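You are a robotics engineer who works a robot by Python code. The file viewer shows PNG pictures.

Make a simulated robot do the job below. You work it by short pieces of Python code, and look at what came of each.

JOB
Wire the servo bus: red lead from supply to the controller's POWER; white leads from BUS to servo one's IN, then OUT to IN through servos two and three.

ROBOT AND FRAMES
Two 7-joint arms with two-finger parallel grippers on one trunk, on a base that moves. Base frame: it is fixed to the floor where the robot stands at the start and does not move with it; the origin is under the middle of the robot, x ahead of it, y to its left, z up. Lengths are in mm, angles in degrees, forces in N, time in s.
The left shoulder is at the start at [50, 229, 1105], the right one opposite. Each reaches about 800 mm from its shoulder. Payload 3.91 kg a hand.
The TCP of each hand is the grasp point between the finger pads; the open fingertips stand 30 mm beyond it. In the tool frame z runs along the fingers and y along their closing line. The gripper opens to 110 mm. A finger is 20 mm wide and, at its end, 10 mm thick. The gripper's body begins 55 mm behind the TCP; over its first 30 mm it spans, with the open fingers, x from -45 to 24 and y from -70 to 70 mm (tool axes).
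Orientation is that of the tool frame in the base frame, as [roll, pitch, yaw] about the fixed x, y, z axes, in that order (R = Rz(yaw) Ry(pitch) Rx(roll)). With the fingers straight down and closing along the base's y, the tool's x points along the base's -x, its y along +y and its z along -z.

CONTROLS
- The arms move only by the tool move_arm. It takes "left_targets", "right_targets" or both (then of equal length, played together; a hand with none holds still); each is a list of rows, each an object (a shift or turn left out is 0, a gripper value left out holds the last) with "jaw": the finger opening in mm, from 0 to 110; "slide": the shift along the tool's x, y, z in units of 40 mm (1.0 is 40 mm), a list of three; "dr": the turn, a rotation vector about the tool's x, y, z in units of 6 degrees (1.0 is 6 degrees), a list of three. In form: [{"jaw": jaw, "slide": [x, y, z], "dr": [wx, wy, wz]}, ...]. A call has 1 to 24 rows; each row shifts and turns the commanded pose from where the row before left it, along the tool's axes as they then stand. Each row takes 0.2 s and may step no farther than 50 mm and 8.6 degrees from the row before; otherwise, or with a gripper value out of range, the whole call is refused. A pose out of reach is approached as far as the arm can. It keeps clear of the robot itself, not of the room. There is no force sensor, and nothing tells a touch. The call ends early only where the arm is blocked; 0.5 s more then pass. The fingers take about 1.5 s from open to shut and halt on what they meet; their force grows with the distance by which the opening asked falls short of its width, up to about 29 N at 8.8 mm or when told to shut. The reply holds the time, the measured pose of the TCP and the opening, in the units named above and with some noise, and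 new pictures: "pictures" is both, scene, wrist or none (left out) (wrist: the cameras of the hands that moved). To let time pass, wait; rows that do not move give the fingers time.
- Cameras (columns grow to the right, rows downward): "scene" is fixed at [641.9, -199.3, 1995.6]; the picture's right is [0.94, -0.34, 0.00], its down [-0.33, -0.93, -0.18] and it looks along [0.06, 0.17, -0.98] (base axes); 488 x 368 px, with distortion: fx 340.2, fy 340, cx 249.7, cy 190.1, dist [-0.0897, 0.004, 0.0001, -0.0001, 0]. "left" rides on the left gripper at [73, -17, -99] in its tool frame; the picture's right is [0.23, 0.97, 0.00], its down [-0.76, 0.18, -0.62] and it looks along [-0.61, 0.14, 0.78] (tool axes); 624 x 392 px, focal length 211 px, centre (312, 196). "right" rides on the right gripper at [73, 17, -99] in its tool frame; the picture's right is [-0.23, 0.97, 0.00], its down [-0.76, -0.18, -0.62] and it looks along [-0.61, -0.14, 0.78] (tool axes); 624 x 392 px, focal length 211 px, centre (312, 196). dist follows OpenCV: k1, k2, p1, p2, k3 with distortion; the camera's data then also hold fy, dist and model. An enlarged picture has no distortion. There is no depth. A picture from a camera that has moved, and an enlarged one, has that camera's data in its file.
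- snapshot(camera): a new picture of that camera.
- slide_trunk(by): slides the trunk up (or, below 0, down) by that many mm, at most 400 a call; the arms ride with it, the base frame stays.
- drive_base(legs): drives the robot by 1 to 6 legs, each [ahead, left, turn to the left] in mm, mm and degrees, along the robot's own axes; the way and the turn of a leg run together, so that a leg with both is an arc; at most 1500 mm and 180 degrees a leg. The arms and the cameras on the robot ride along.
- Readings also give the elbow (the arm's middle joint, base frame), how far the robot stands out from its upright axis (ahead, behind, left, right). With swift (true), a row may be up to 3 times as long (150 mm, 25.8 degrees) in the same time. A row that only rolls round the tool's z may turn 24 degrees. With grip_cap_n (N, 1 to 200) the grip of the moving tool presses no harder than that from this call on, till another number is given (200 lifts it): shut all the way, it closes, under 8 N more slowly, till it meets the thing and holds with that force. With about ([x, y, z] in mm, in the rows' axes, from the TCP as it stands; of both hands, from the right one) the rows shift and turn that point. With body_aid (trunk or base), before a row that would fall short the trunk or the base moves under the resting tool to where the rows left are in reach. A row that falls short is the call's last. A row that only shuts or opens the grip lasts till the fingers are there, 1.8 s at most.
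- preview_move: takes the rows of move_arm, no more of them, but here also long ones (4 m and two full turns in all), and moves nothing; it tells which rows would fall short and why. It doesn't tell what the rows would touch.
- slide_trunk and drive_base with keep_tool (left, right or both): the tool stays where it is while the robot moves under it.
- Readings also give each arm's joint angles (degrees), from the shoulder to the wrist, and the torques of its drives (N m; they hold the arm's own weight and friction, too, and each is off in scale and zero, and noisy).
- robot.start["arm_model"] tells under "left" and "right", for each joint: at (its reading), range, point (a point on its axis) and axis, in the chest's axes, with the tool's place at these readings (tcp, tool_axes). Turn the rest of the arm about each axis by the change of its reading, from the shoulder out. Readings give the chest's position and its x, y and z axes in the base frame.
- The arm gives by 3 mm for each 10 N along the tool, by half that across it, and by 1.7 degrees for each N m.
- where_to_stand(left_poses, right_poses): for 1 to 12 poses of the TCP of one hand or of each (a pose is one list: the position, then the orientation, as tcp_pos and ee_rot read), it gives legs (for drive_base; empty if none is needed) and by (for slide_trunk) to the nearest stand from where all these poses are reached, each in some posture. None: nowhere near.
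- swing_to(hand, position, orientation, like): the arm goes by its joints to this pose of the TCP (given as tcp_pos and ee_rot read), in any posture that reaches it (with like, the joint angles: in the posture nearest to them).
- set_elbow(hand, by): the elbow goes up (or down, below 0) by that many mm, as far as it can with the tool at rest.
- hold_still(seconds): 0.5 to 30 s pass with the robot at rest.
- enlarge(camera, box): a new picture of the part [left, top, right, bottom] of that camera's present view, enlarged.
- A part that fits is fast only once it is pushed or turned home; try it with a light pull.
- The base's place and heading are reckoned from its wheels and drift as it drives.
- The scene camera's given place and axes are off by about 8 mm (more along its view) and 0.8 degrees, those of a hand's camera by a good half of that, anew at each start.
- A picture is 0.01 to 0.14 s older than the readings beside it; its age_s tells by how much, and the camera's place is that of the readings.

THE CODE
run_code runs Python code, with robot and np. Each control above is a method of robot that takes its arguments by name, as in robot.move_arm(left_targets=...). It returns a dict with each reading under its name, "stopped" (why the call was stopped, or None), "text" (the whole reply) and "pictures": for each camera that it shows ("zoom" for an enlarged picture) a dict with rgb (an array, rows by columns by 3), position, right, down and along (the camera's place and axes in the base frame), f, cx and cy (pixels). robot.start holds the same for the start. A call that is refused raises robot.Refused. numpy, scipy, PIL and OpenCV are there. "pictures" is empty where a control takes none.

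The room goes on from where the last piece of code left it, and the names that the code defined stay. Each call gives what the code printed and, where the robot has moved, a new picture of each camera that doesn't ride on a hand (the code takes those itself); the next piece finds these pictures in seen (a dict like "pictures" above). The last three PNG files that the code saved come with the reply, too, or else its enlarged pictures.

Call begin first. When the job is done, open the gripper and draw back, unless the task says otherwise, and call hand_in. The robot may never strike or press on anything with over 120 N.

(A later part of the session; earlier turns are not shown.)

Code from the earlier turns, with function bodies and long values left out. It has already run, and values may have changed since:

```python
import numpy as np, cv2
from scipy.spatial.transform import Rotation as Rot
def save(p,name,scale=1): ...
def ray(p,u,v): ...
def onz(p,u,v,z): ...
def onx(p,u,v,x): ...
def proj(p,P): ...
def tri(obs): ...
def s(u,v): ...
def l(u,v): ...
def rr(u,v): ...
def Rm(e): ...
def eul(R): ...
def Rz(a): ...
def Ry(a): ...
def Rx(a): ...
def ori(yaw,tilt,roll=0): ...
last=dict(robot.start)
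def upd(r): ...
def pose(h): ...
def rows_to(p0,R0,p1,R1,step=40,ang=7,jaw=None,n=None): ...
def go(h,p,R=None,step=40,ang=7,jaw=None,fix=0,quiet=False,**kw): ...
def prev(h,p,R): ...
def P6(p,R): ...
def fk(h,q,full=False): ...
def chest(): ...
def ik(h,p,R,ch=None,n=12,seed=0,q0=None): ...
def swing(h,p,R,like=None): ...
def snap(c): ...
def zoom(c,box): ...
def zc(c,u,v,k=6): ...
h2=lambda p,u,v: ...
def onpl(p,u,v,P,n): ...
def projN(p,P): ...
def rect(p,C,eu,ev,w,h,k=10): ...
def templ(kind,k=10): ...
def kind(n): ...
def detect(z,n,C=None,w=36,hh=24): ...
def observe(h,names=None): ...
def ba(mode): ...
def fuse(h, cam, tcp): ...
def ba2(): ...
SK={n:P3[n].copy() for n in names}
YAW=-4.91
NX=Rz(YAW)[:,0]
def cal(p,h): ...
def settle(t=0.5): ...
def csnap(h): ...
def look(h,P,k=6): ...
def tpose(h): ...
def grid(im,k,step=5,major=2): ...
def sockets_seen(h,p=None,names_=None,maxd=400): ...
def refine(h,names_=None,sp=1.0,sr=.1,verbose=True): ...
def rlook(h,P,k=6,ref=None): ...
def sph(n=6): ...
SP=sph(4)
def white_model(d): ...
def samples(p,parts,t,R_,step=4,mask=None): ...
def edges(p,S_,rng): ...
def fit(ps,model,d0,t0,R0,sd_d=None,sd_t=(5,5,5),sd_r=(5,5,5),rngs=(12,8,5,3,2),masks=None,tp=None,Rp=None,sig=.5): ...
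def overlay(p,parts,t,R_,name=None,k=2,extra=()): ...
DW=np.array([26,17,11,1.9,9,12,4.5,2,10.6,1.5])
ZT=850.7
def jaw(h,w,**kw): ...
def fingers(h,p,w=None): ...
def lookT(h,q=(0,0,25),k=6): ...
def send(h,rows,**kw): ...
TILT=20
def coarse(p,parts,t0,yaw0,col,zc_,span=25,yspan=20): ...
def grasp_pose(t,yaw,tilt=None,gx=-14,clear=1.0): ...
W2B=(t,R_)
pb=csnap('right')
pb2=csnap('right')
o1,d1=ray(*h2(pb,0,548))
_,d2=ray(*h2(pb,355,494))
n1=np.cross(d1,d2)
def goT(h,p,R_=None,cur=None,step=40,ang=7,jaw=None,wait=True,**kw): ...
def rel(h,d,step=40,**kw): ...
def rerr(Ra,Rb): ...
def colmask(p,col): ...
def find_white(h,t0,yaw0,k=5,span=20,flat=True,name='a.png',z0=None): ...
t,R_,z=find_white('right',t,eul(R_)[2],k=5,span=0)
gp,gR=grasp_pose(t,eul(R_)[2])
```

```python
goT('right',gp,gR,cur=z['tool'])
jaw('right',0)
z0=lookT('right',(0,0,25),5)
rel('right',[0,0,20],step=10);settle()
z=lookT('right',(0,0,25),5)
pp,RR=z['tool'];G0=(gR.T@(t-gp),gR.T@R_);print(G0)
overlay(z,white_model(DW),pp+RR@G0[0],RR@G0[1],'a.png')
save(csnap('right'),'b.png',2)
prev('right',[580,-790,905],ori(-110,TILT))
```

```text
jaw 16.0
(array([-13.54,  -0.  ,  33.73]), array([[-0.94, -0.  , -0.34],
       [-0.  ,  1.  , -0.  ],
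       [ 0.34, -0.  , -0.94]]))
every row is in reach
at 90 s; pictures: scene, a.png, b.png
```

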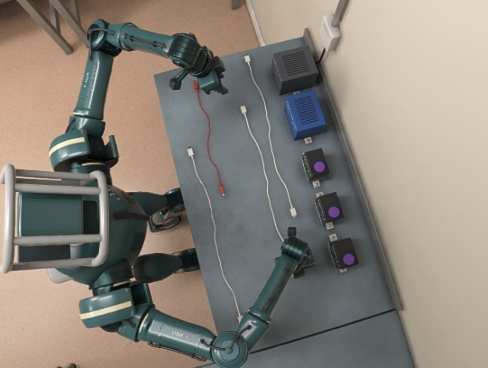

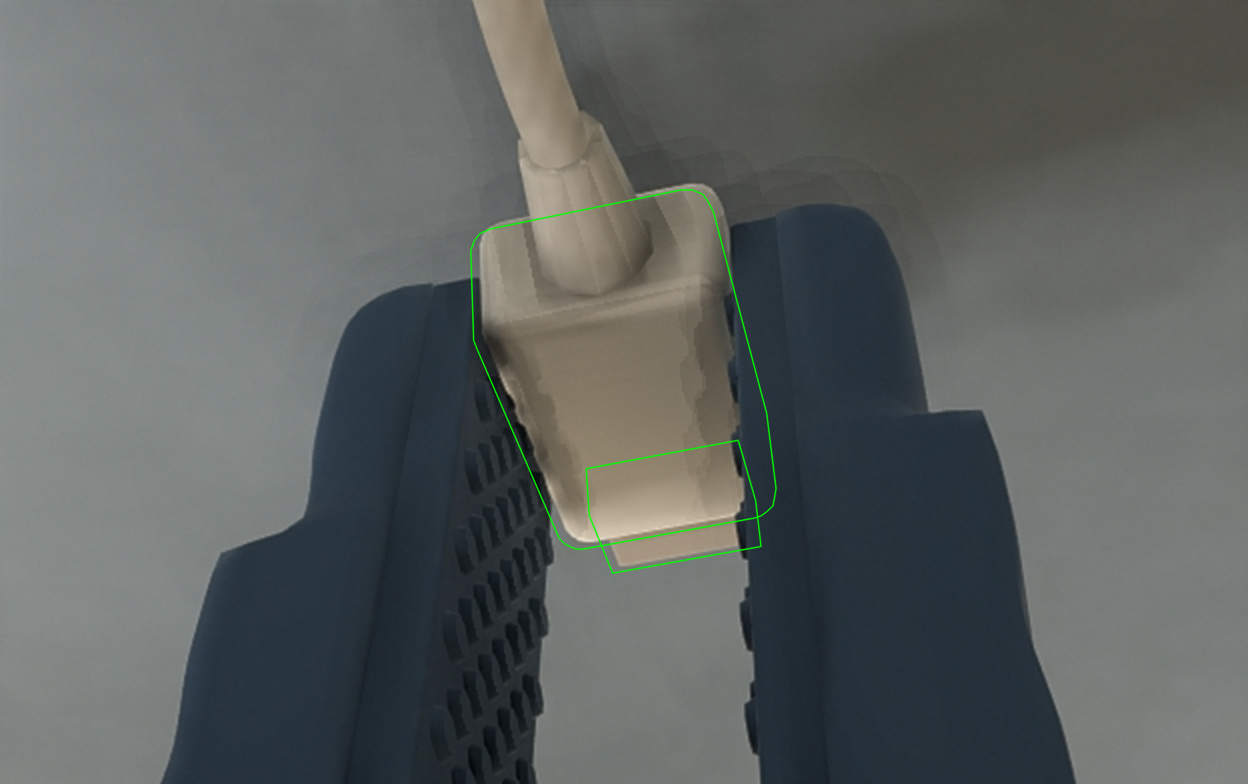

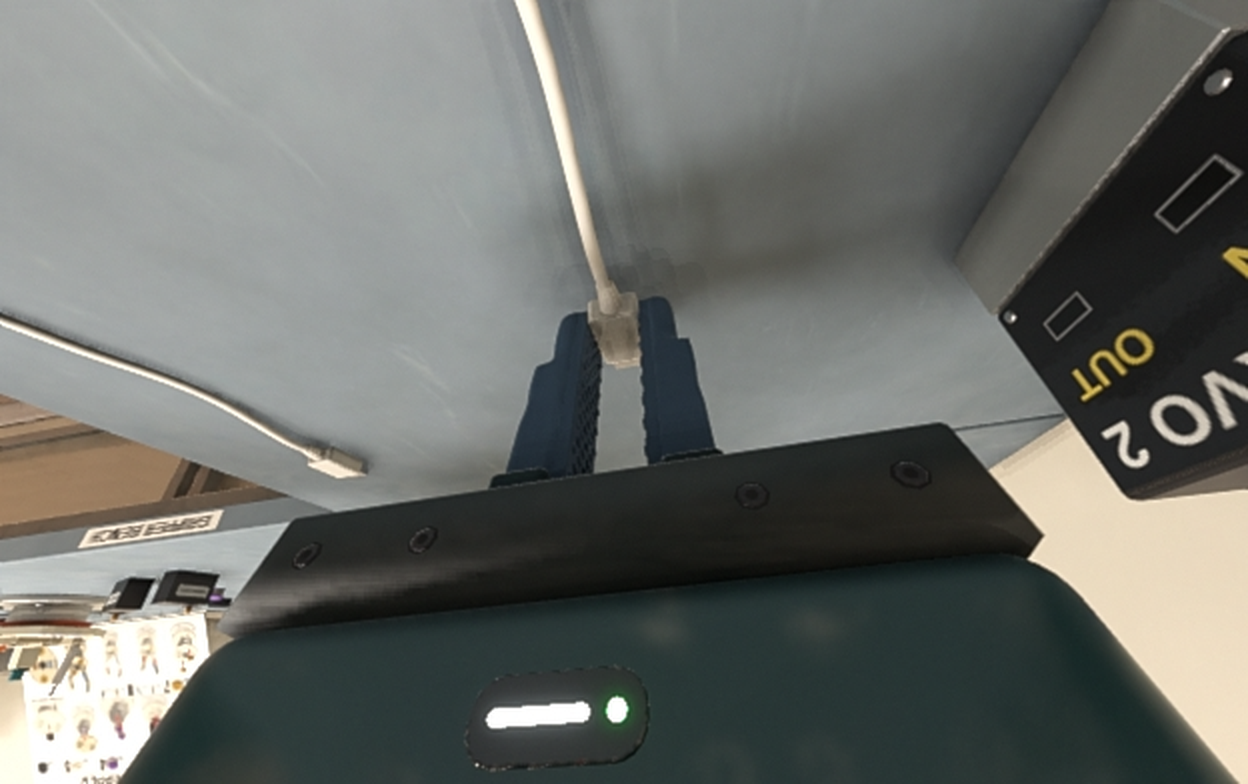

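```python
go('right',[670,-520,905],ori(-108,TILT),step=15);settle()
save(snap('scene'),'a.png',2)
go('right',[550,-790,905],ori(-112,TILT),step=15);settle()
save(snap('scene'),'b.png',2);save(csnap('right'),'c.png',1.5)
```

```text
right at [ 669.5 -520.9  904.8] err [-0.5 -0.9 -0.2] rot err [-0.12 -0.06  0.03] w 16.0
right at [ 549.9 -790.2  901.3] err [-0.1 -0.2 -3.7] rot err [ 0.36 -0.45  0.1 ] w 16.0
at 99 s; pictures: scene, a.png, b.png, c.png
```

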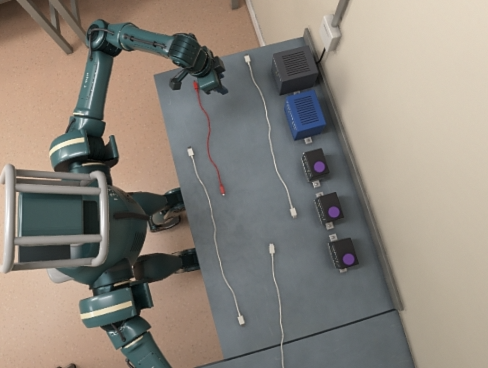

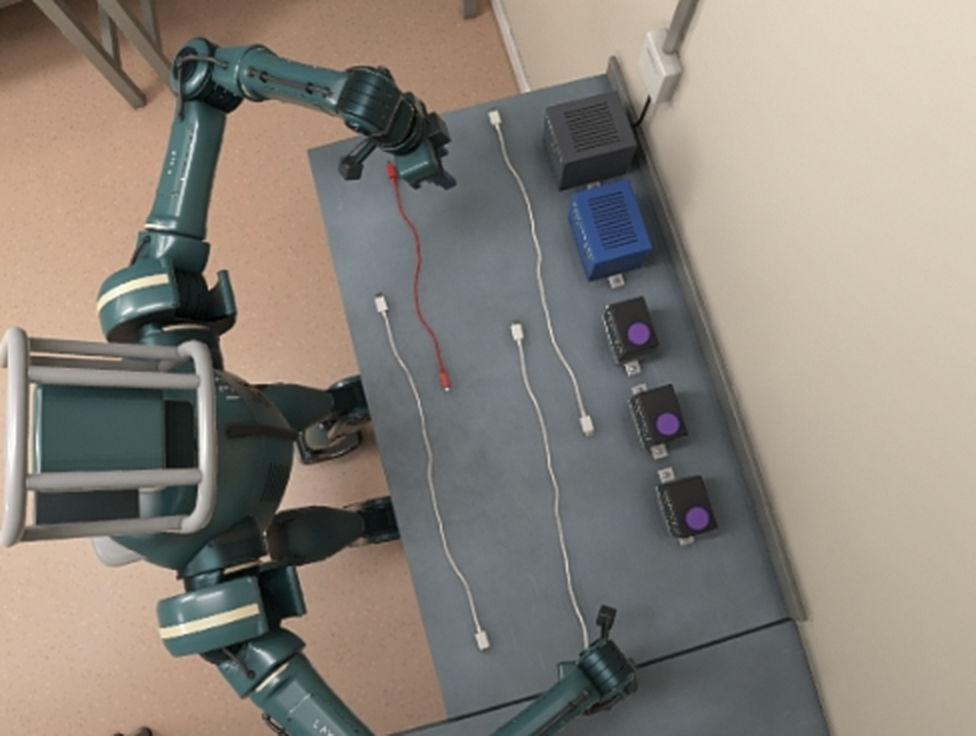

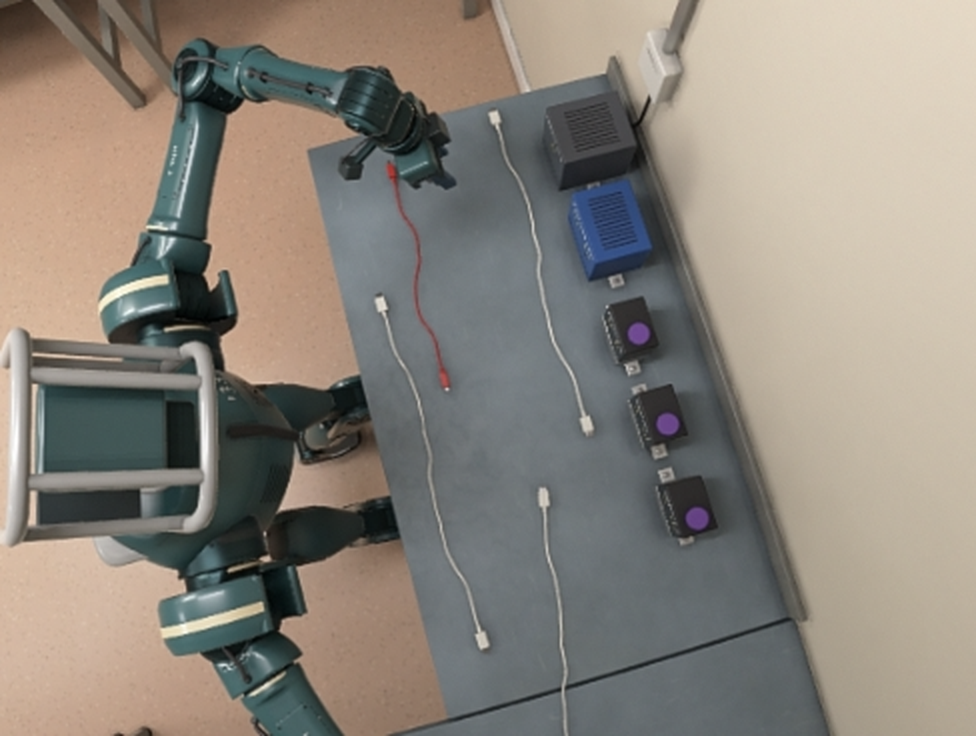

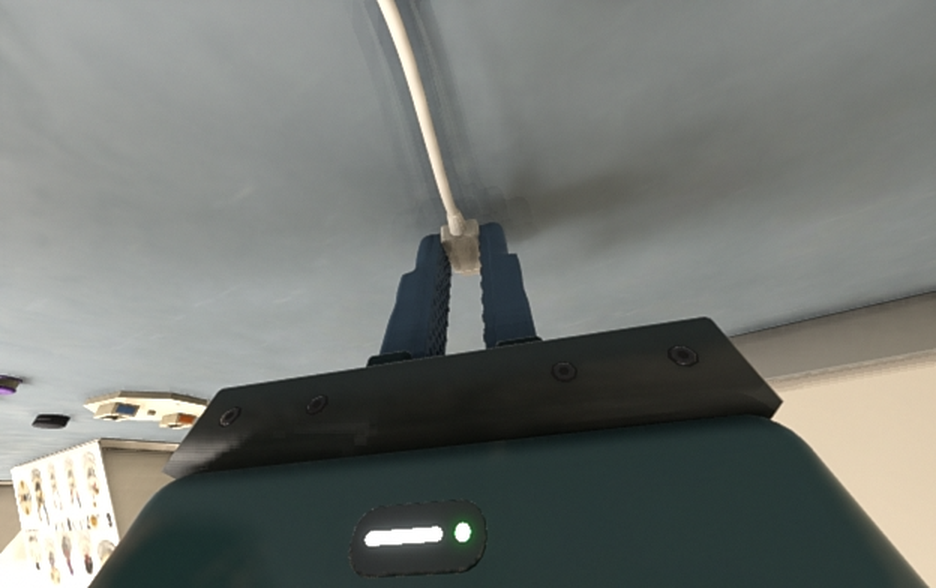

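```python
pp,RR=tpose('right');goT('right',[pp[0],pp[1],gp[2]+.3],RR,step=8)
z=lookT('right',(0,0,25),4);print(z['tool'][0],gp);save(z,'a.png',2)
```

```text
[ 548.84 -789.51  884.52] [ 746.72 -310.31  883.  ]
at 100 s; pictures: scene, a.png
```

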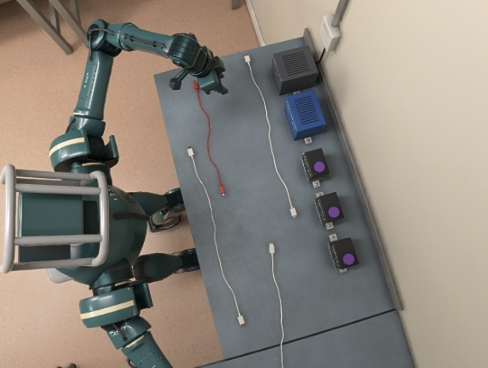

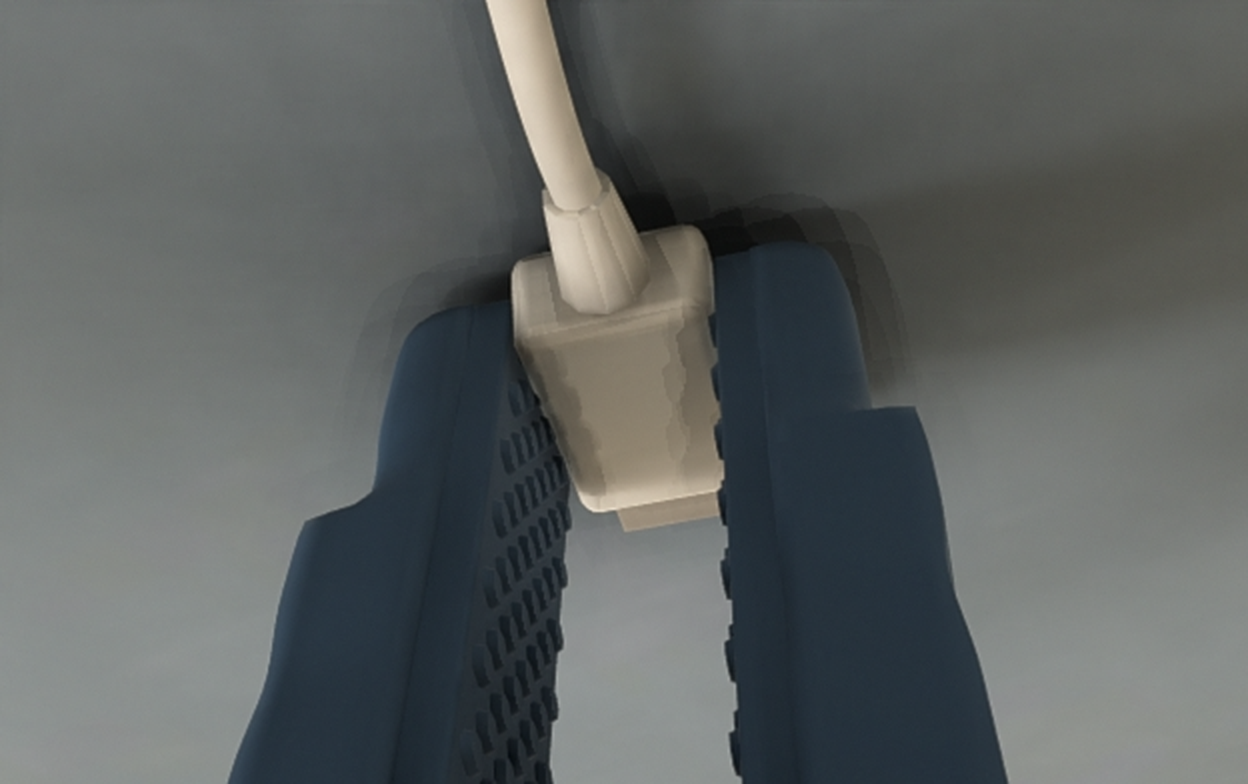

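```python
rel('right',[0,0,-1]);settle();pp,RR=tpose('right')
jaw('right',34)
te=pp+RR@G0[0]
t,R_,z=find_white('right',te,eul(RR@G0[1])[2],span=0,name='a.png');W2B=(t,R_)
rel('right',[0,0,80])
gp,gR=grasp_pose(np.array([817,-145,ZT+5.55]),-95)
go('right',[720,-400,1020],gR);prev('right',gp+[-15,0,100],gR)
go('right',gp+[-25,0,100],gR);settle()
save(csnap('right'),'b.png',2)
t,R_,z=find_white('right',[817,-145],-95,k=5,name='c.png');W3B=(t,R_)
```

```text
jaw 34.1
plug [ 538.82 -811.2   854.57] [   0.81    5.4  -112.53] n 108 rms 0.43
right at [ 720.3 -400.  1019.1] err [ 0.3  0.  -0.9] rot err [-0.2   0.02 -0.1 ] w 34.1
every row is in reach
right at [ 795.4 -122.   984.5] err [ 1.29 -1.17  1.19] rot err [-0.19  0.11 -0.13] w 34.1
plug [ 818.04 -147.97  857.41] [ -0.04   0.01 -95.16] n 112 rms 0.16
at 108 s; pictures: scene, a.png, b.png, c.png
```

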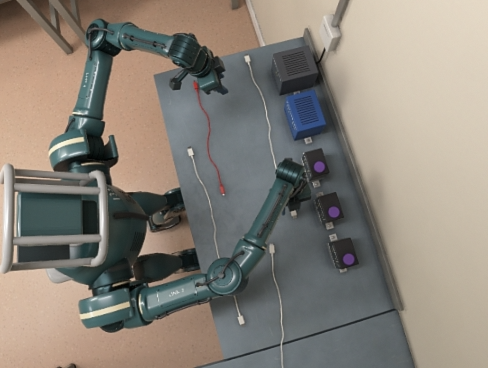

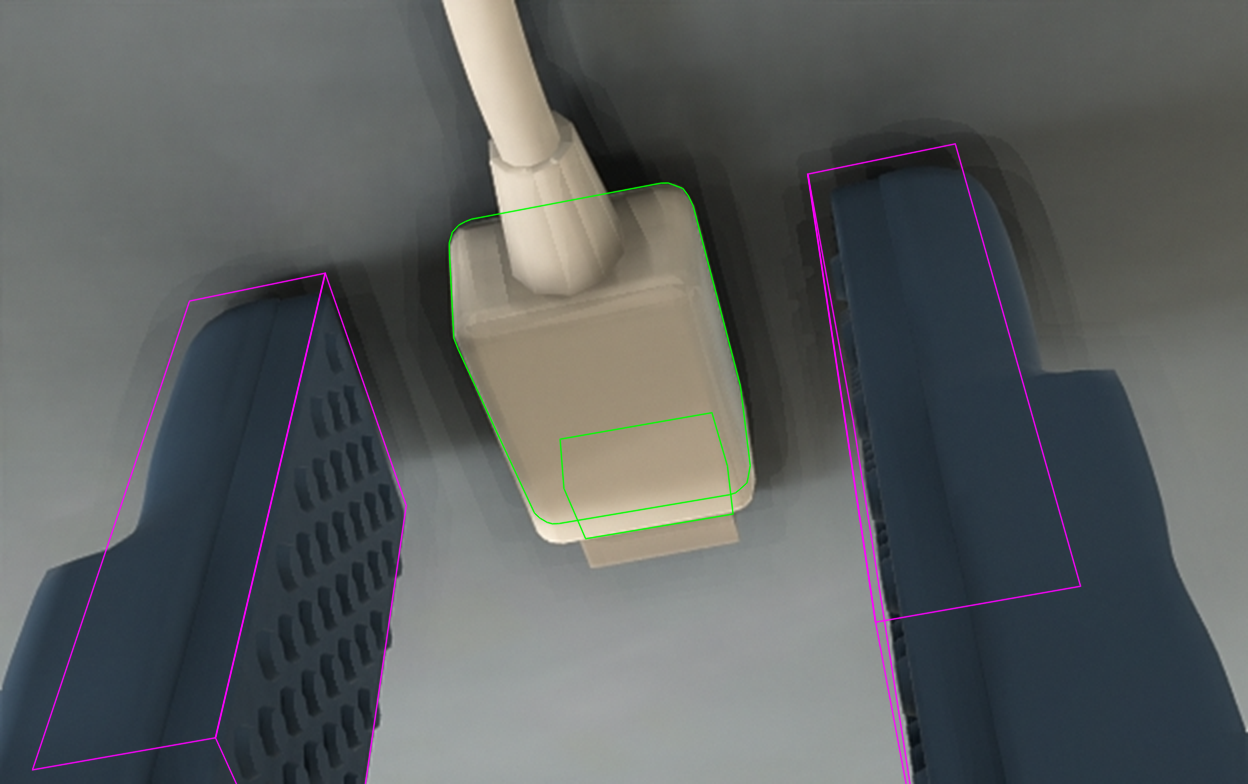

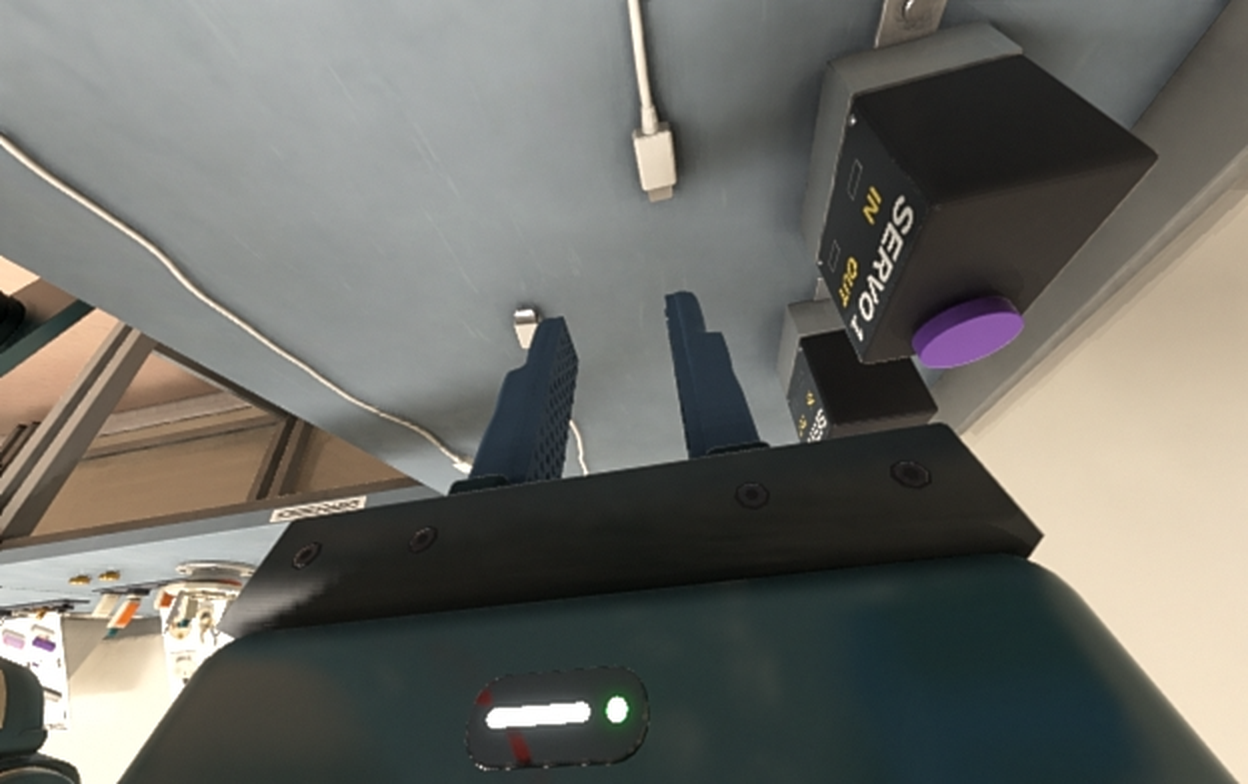

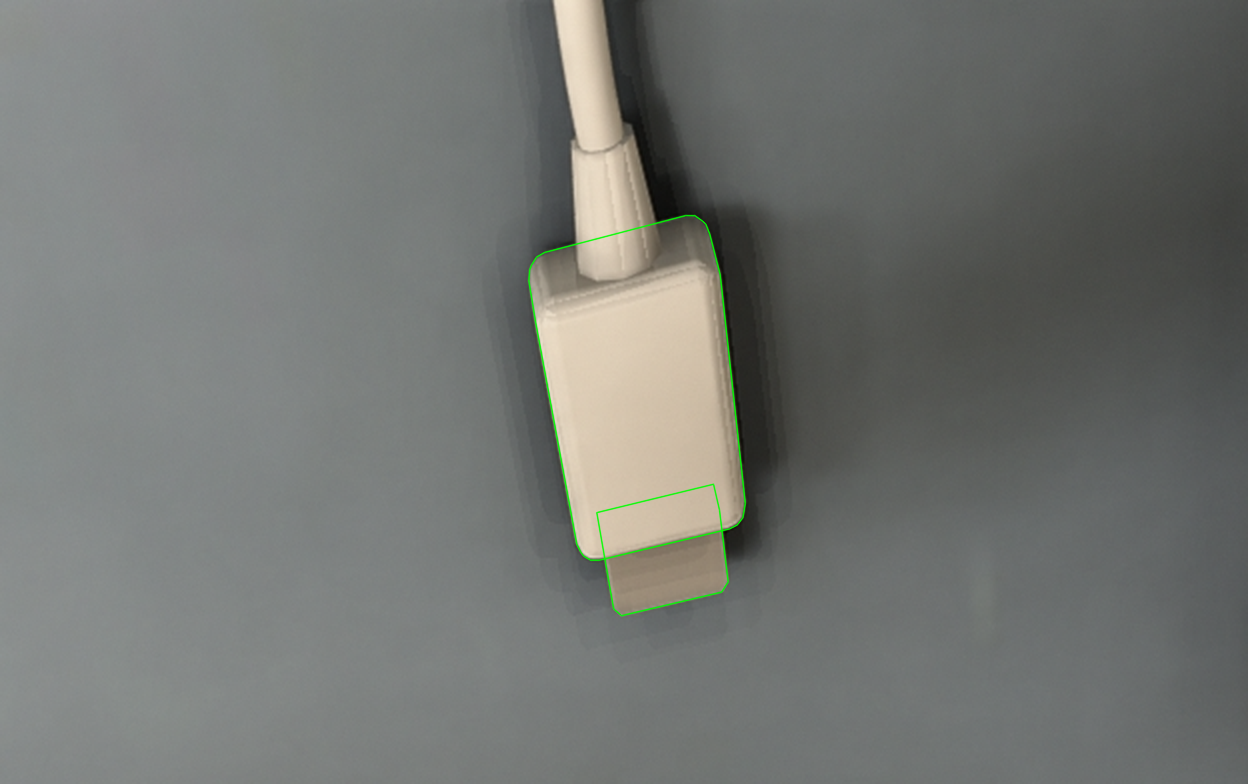

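```python
p=csnap('right');pp,RR=p['tool']
for uv in [(220,628),(1042,535),(300,520),(945,424)]:
    print(uv,RR.T@(onpl(*h2(p,*uv),pp+RR[:,0]*24,RR[:,0])-pp))
print('servo top',onpl(*h2(p,935,208),SK['s1i'],NX),onpl(*h2(p,862,362),SK['s1i'],NX))
print((SK['s1i']-W3B[0])@NX)
def fit_multi(z,model,d,t,R_,starts,**kw):
    best=None
    for dv in starts:
        o=fit([z],model,d,t+R_@np.array(dv,float),R_,tp=t,Rp=R_,**kw)
        sc=o[3]['n']/(1+(o[3]['rms']/.3)**2) if o[3]['n']>0 else 0
        if best is None or sc>best[0]:best=(sc,o)
    return best[1]
def find_white(h,t0,yaw0,k=5,span=20,flat=True,name='a.png',z0=None):
    z0=ZT+5.55 if z0 is None else z0
    z=look(h,[t0[0],t0[1],z0]-Rz(yaw0)[:,0]*10,k);parts=white_model(DW)
    if span: t,yw=coarse(z,[parts[0][0]],t0,yaw0,'white',z0,span)
    else: t,yw=np.array([t0[0],t0[1],z0]),yaw0
    t,R_,_,info=fit_multi(z,white_model,DW,t,Rz(yw),[(0,0,0),(2,0,0),(-2,0,0)],sd_t=(5,5,1),sd_r=(.5,.5,5) if flat else (8,8,8),rngs=(10,7,5,3,2))
    print('plug',t,eul(R_),'n',info['n'],'rms',round(info['rms'],2));overlay(z,parts,t,R_,name,extra=fingers(h,z))
    assert info['n']>40 and info['rms']<.4
    return t,R_,z
def descend(h,t,R_,finder,gpose,w=34):
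    gp,gR=gpose(t,eul(R_)[2])
    goT(h,gp+[0,0,40],gR,jaw=w,step=25);goT(h,gp+[0,0,14],gR,step=15)
    for dz in (1.2,0):
        t,R_,z=finder(h,t,eul(R_)[2],k=5,span=0)
        gp,gR=gpose(t,eul(R_)[2]);d=gp-z['tool'][0];print('to go',d,rerr(gR,z['tool'][1]))
        assert np.linalg.norm(d)<22 and abs(t[2]-ZT-5.5)<4
        goT(h,gp+[0,0,dz],gR,cur=z['tool'],step=8)
    t,R_,z=finder(h,t,eul(R_)[2],k=5,span=0);pp,RR=z['tool']
    gp,gR=gpose(t,eul(R_)[2]);print('left over',gp-pp)
    return t,R_,(RR.T@(t-pp),RR.T@R_)
```

```text
(220, 628) [ 24.   -51.26 -76.16]
(1042, 535) [ 24.    54.33 -76.07]
(300, 520) [ 24.   -50.41 -58.4 ]
(945, 424) [ 24.    54.29 -58.37]
servo top [ 896.22 -122.56  952.08] [ 889.26 -203.61  951.27]
75.7249866458751
at 108 s; pictures: none, as the robot has not moved
```

```python
t,R_,G=descend('right',*W3B,find_white,grasp_pose)
jaw('right',0);gz=tpose('right')[0][2]
assert 14<last['right_gripper_width']<18
rel('right',[-10,0,20],step=10)
go('right',[775,-300,905],ori(-98,TILT),step=15)
go('right',[745,-455,905],ori(-98,TILT),step=15);settle()
save(snap('scene'),'b.png',2)
```

```text
plug [ 818.04 -149.25  856.46] [  0.23  -0.39 -95.05] n 116 rms 0.17
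to go [ -1.2   -0.23 -14.93] [0.39 0.15 0.13]
plug [ 818.57 -148.9   856.01] [  0.13  -0.3  -95.06] n 118 rms 0.16
to go [-0.54  0.18 -2.06] [-0.21 -0.03 -0.17]
plug [ 818.18 -148.72  856.44] [  0.25  -0.16 -95.12] n 117 rms 0.14
left over [ 0.34 -0.3   0.46]
jaw 16.1
right at [ 776.  -301.1  904.1] err [ 1.  -1.1 -0.9] rot err [0.03 0.19 0.33] w 16.1
right at [ 742.5 -453.6  905.1] err [-2.5  1.4  0.1] rot err [ 0.07 -0.2  -0.33] w 16.1
at 121 s; pictures: scene, a.png, b.png
```

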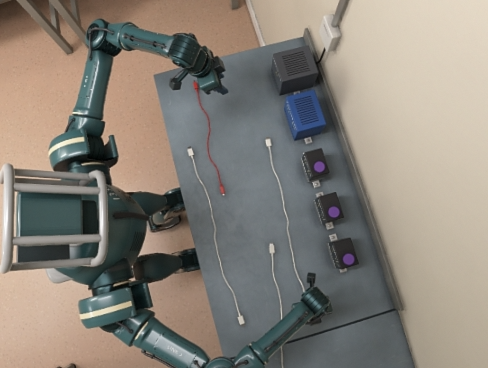

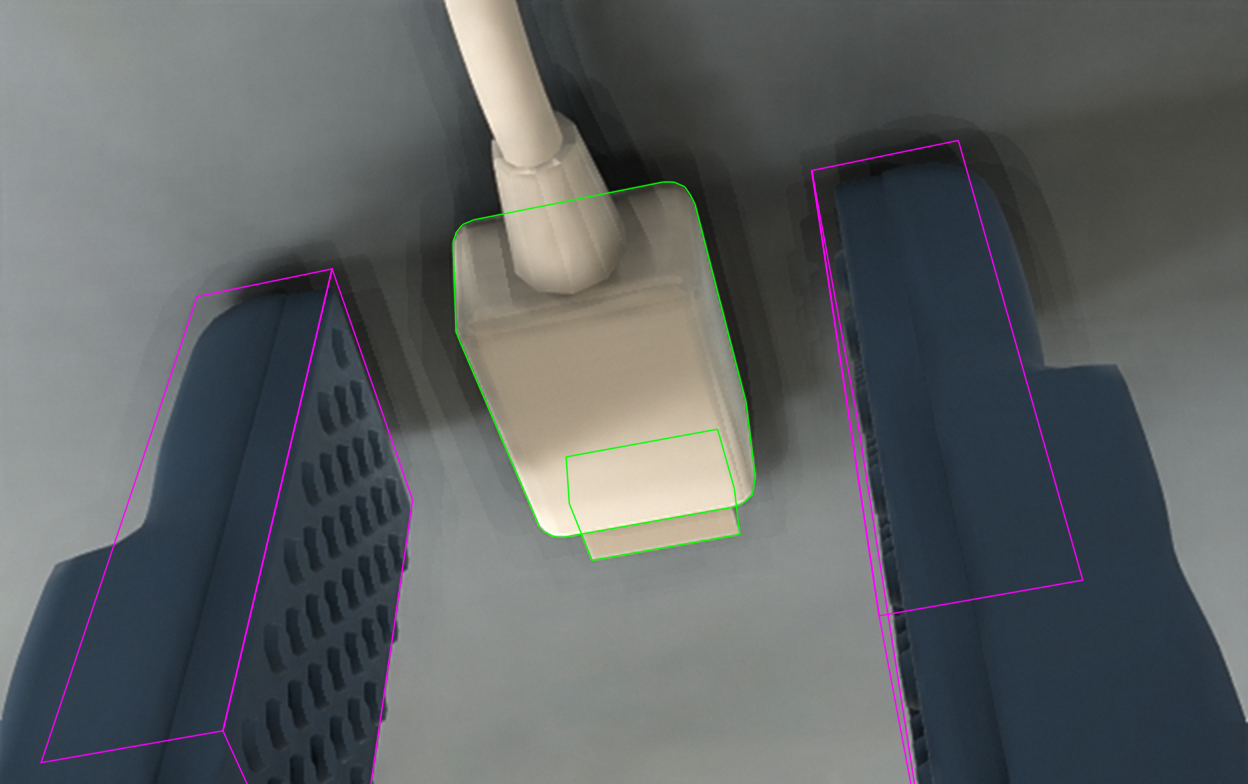

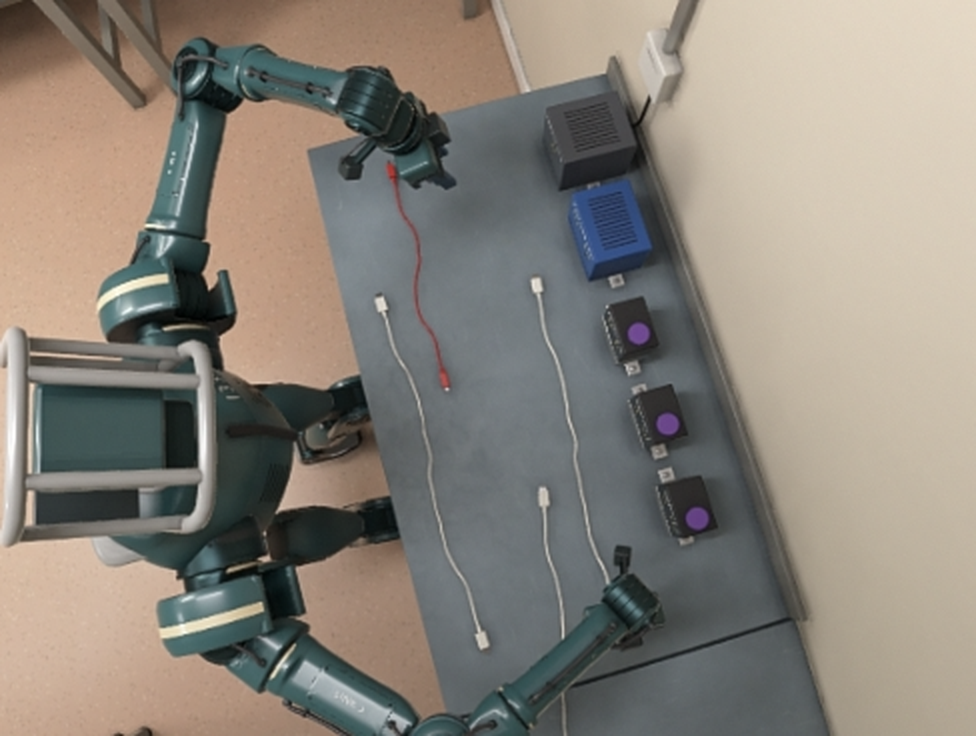

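```python
go('right',[742,-472,903],ori(-98,TILT),step=15);settle()
pp,RR=tpose('right');goT('right',[pp[0],pp[1],gz+.3],RR,step=8)
jaw('right',34);pp,RR=tpose('right')
t,R_,z=find_white('right',pp+RR@G[0],eul(RR@G[1])[2],span=0,name='a.png');W3B=(t,R_)
rel('right',[0,0,80]);go('right',[700,-330,1060],ori(YAW,TILT))
go('left',[690,400,960],ori(0,TILT),jaw=60);settle()
RA=[655,428,ZT+5]
zr1=rlook('left',RA);save(zr1,'b.png',2)
go('left',[660,400,940],ori(85,TILT));settle()
zr2=look('left',RA);save(zr2,'c.png',2)
```

```text
right at [ 742.4 -473.   901.5] err [ 0.4 -1.  -1.5] rot err [ 0.41  0.04 -0.23] w 16.1
jaw 33.8
plug [ 739.93 -495.7   856.76] [  0.22  -0.22 -98.56] n 119 rms 0.16
right at [ 697.7 -330.  1061. ] err [-2.3  0.   1. ] rot err [-0.49 -0.26  0.14] w 33.8
left at [687.5 400.6 960.2] err [-2.5  0.6  0.2] rot err [-0.19 -0.1  -0.07] w 59.7
refine [] [0. 0. 0. 0. 0. 0.] res None
left at [662.1 398.8 940.7] err [ 2.1 -1.2  0.7] rot err [0.32 0.16 0.17] w 59.7
at 136 s; pictures: scene, a.png, b.png, c.png
```

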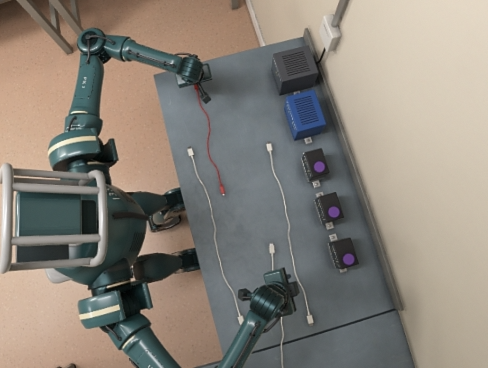

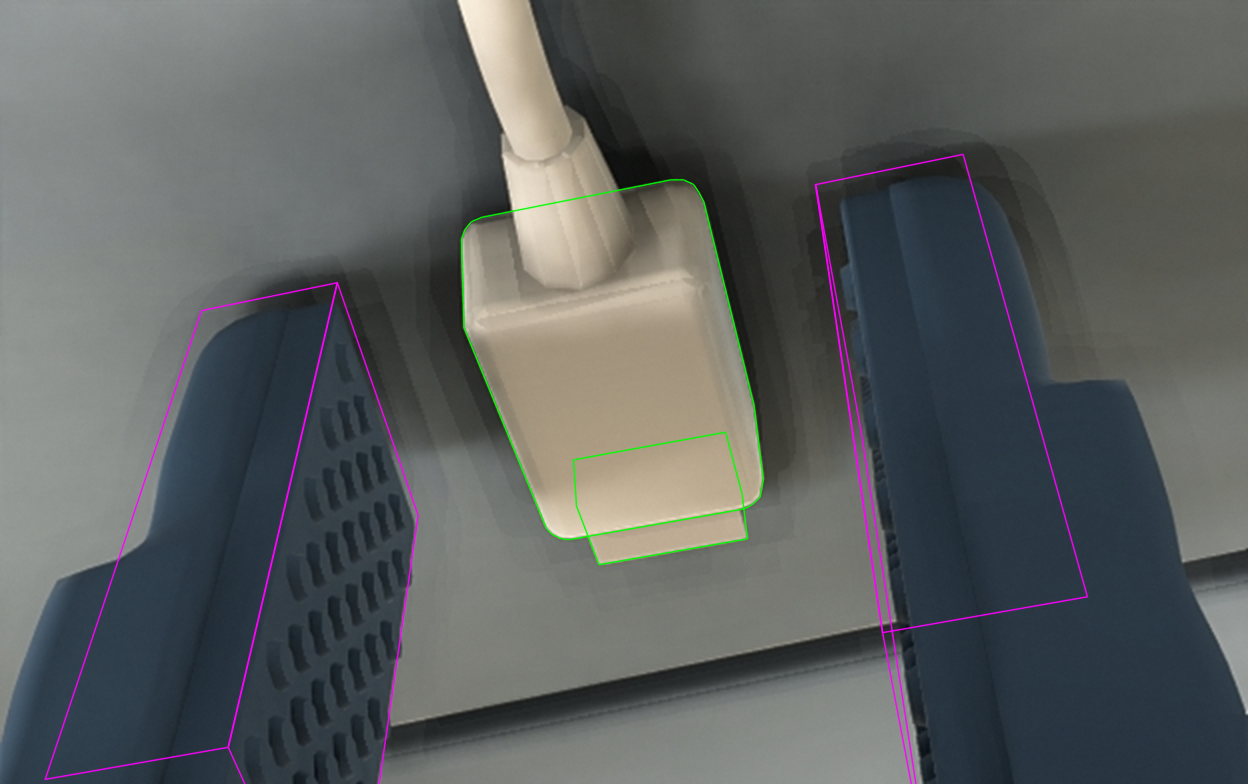

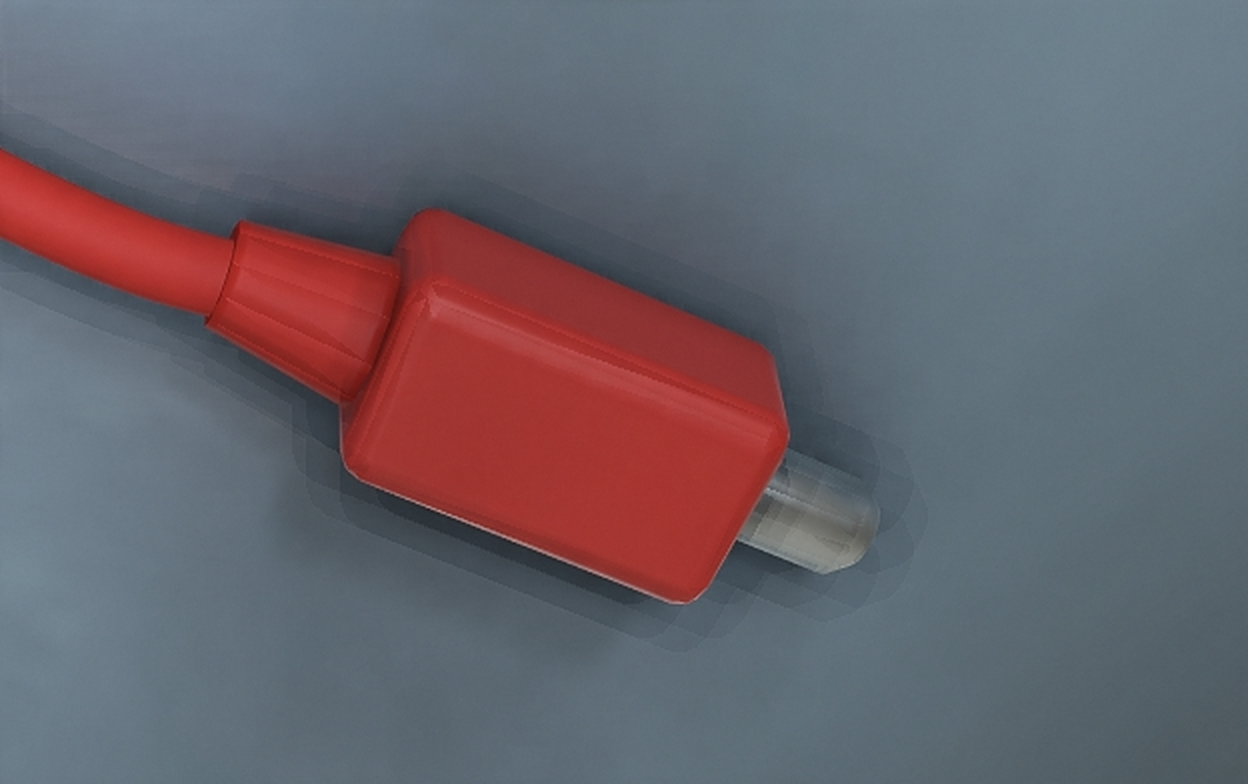

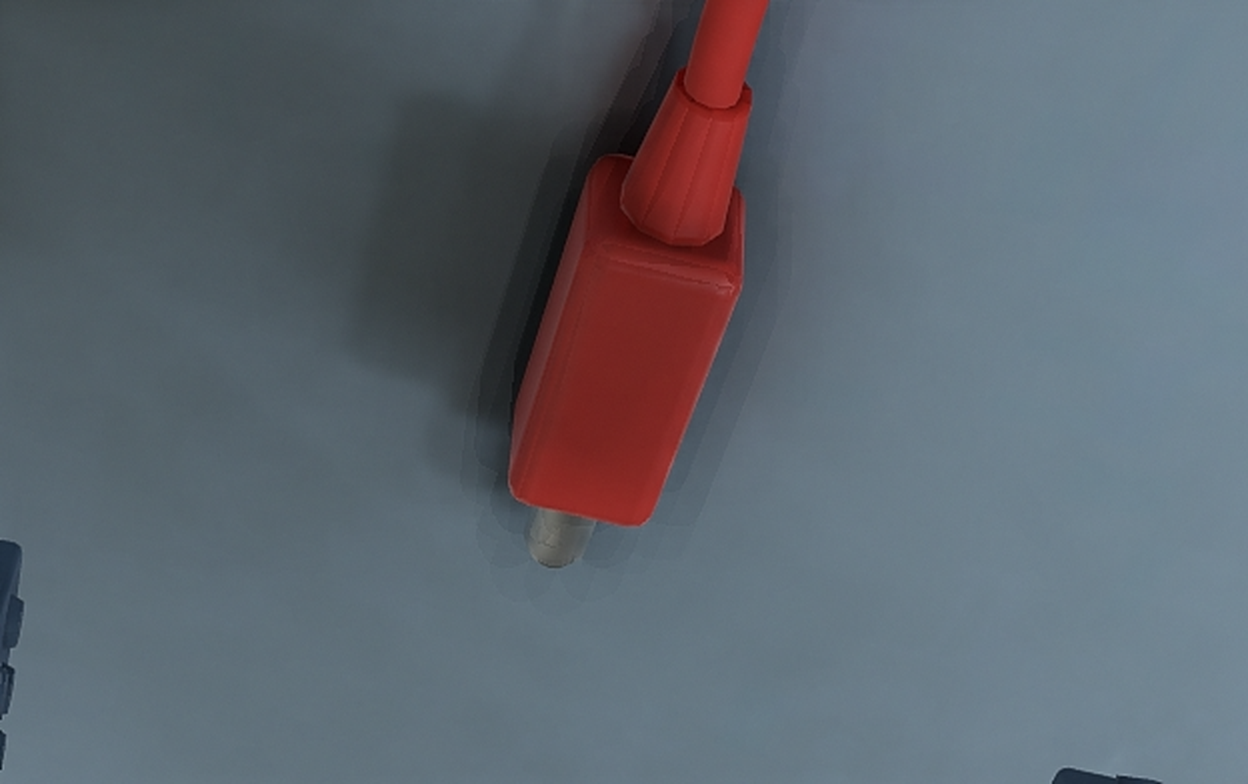

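```python
def red_model(d):
    Lb,Wb,Hb,rb,Lt,Dt,ch,De=d
    body=np.array([np.array([-Lb/2,0,0])+np.array([sx,sy,sz])*(np.array([Lb/2-rb,Wb/2-rb,Hb/2-rb])+rb*q) for sx in(1,-1) for sy in(1,-1) for sz in(1,-1) for q in SP])
    an=np.linspace(0,2*np.pi,20,endpoint=False)
    tip=np.array([[x,r_*np.cos(a),r_*np.sin(a)] for x,r_ in((-1,Dt/2),(Lt-ch,Dt/2),(Lt,De/2)) for a in an])
    cone=np.array([[x,r_*np.cos(a),r_*np.sin(a)] for x,r_ in((-Lb+1,4.3),(-Lb-30,3.)) for a in an])
    return [(body,True),(tip,True),(cone,False)]
DR=np.array([26,11,11,1.9,9,5.5,2,3])
for z in (zr1,zr2):
    t,yw=coarse(z,[red_model(DR)[0][0]],[655,440],85,'red',ZT+5.5)
    t,R_,d,info=fit([z],red_model,DR,t,Rz(yw),sd_d=[1,1,1,.3,1,.3,.3,.5],sd_t=(5,5,.2),sd_r=(.3,.3,5))
    print(t,eul(R_),d,info['n'],info['rms'])
    overlay(z,red_model(d),t,R_,'a.png' if z is zr1 else 'b.png')
```

```text
[658.05 437.19 856.21] [-0.    0.12 84.53] [26.15 12.14 11.97  2.08  9.1   5.48  1.68  3.36] 155 0.12063992499451921
[657.27 436.24 856.2 ] [ 0.13  0.1  84.61] [25.98 12.06 12.03  1.93  9.07  4.85  2.03  3.67] 110 0.20515434913808053
at 136 s; pictures: a.png, b.png
```

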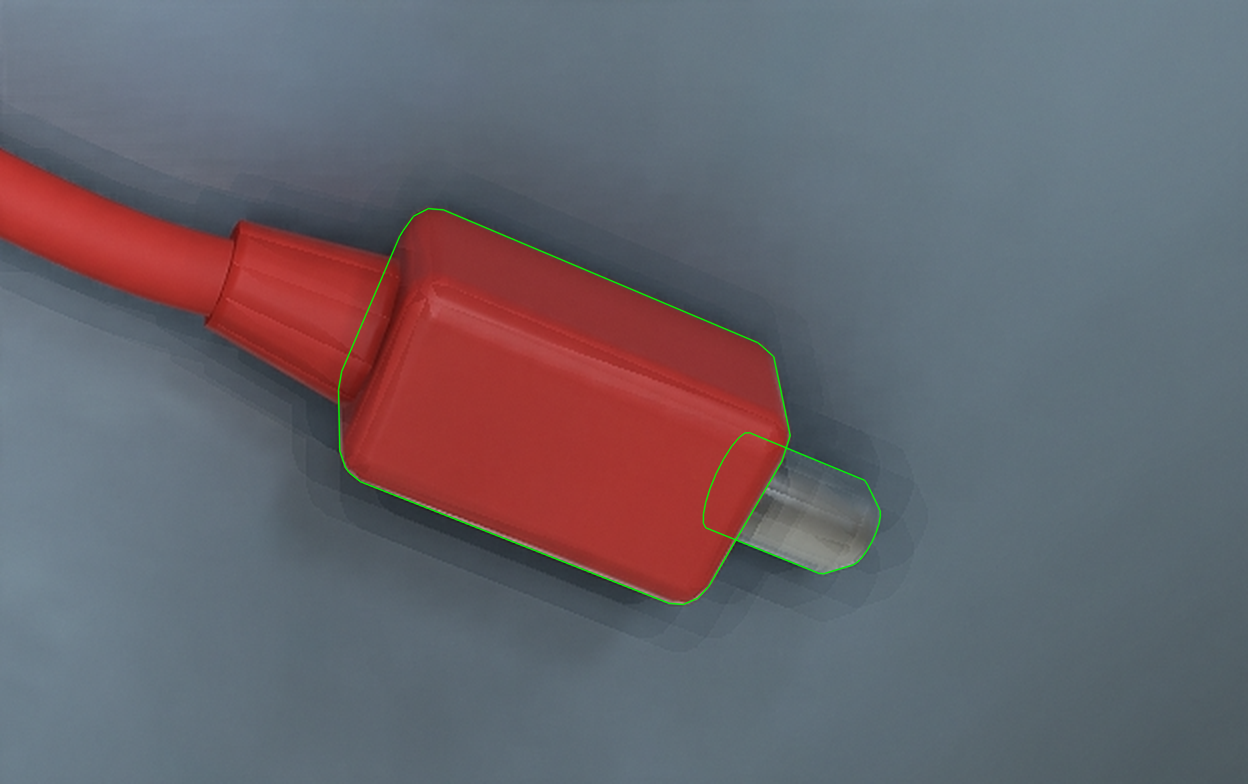

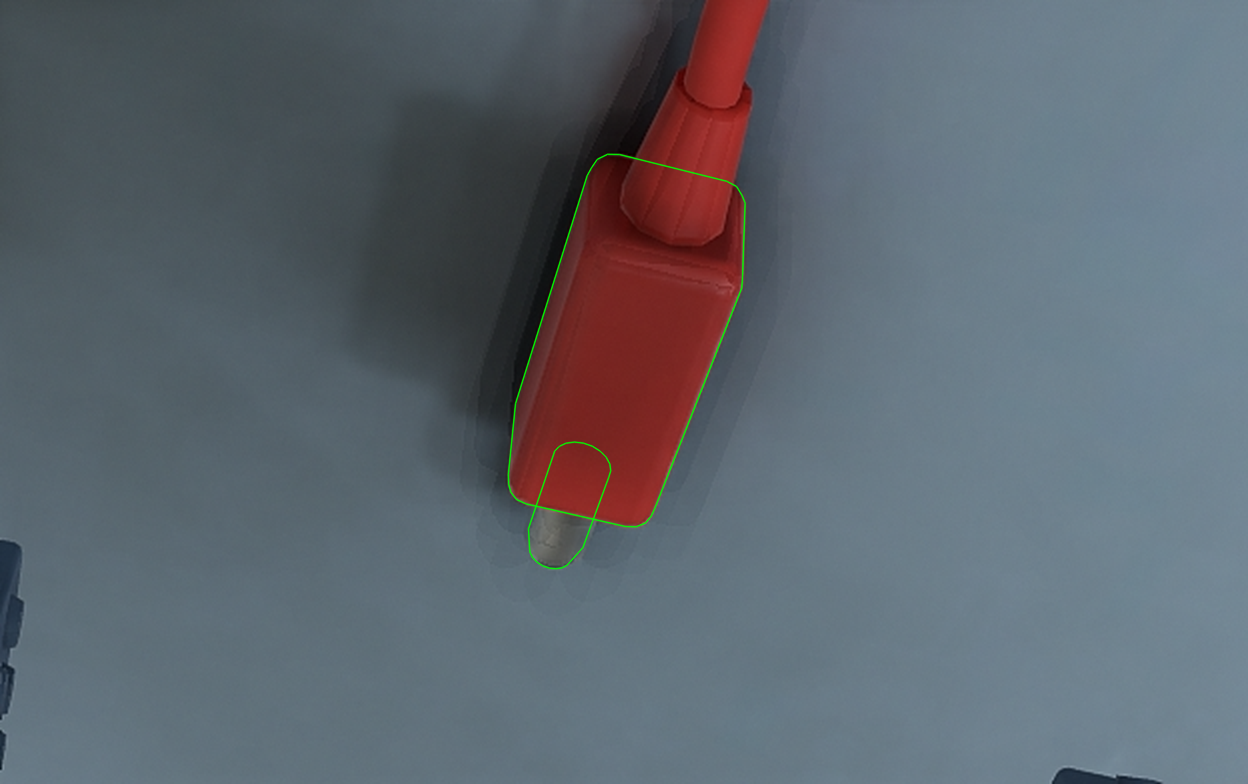

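```python
DR=np.array([26,12,12,2,9,5.5,1.7,3.3])
def find_red(h,t0,yaw0,k=5,span=20,flat=True,name='a.png',z0=None):
    z0=ZT+6 if z0 is None else z0
    z=look(h,[t0[0],t0[1],z0]-Rz(yaw0)[:,0]*10,k);parts=red_model(DR)
    if span: t,yw=coarse(z,[parts[0][0]],t0,yaw0,'red',z0,span)
    else: t,yw=np.array([t0[0],t0[1],z0]),yaw0
    t,R_,_,info=fit_multi(z,red_model,DR,t,Rz(yw),[(0,0,0),(2,0,0),(-2,0,0)],sd_t=(5,5,1),sd_r=(.5,.5,5) if flat else (8,8,8),rngs=(10,7,5,3,2))
    print('plug',t,eul(R_),'n',info['n'],'rms',round(info['rms'],2));overlay(z,parts,t,R_,name,extra=fingers(h,z))
    assert info['n']>40 and info['rms']<.45
    return t,R_,z
def gp_red(t,yaw): return grasp_pose(t-[0,0,.45],yaw)
def fmask(z,h,w=None,both=False,dil=4):
    w=last[h+'_gripper_width'] if w is None else w
    pp,RR=z['tool'];M=np.zeros(z['rgb'].shape[:2],np.uint8)
    for s_ in ((1,-1) if both else ((-1,) if h=='left' else (1,))):
        V=np.array([[x,s_*y,zz] for x in(-10,10) for y in(w/2-.3,w/2+12) for zz in(-55,29.5)])
        cv2.fillConvexPoly(M,np.round(cv2.convexHull(projN(z,pp+V@RR.T).astype(np.float32))).astype(np.int32),1)
    return cv2.dilate(M,np.ones((2*dil+1,2*dil+1),np.uint8))>0
def inhand(h,G,model,d,name='a.png',sd_t=(1,1,.7),sd_r=(.5,2,.5),k=6):
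    z=lookT(h,G[0]+G[1][:,0]*-10,k);pp,RR=z['tool']
    t,R_,_,info=fit([z],model,d,pp+RR@G[0],RR@G[1],sd_t=sd_t,sd_r=sd_r,rngs=(8,6,4,3,2),masks=[fmask(z,h)])
    G2=(RR.T@(t-pp),RR.T@R_)
    print('in hand',G2[0],'shift',G[1].T@(G2[0]-G[0]),'turn',np.degrees(Rot.from_matrix(G[1].T@G2[1]).as_rotvec()),'n',info['n'],'rms',round(info['rms'],2),'sd',info['sd'])
    overlay(z,model(d),t,R_,name);return G2,z
t,R_,G=descend('left',np.array([657.5,436.5,ZT+6]),Rz(84.6),find_red,gp_red,w=30)
jaw('left',0)
G1,z=inhand('left',G,red_model,DR,'b.png')
rel('left',[0,0,50],step=15);settle()
G2,z=inhand('left',G1,red_model,DR,'c.png')
```

```text
plug [657.63 435.61 856.84] [-0.36 -0.28 84.28] n 103 rms 0.3
to go [ -0.36  -0.13 -13.57] [-0.27 -0.09 -0.17]
plug [656.82 435.85 856.97] [-0.11 -0.27 84.27] n 102 rms 0.33
to go [ 1.39  0.5  -1.51] [-0.33 -0.15 -0.19]
plug [657.03 436.11 857.01] [-0.15 -0.33 84.32] n 103 rms 0.33
left over [-0.76 -0.61  0.07]
jaw 10.9
in hand [-13.23   0.54  32.98] shift [ 0.03 -0.17 -0.02] turn [-0.02  0.26  0.15] n 63 rms 0.4 sd [0.32 0.07 0.21 0.25 0.43 0.13]
in hand [-13.64   0.62  33.47] shift [ 0.56  0.08 -0.32] turn [-0.15 -0.26 -0.15] n 62 rms 0.44 sd [0.33 0.07 0.22 0.28 0.43 0.13]
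at 144 s; pictures: scene, a.png, b.png, c.png
```

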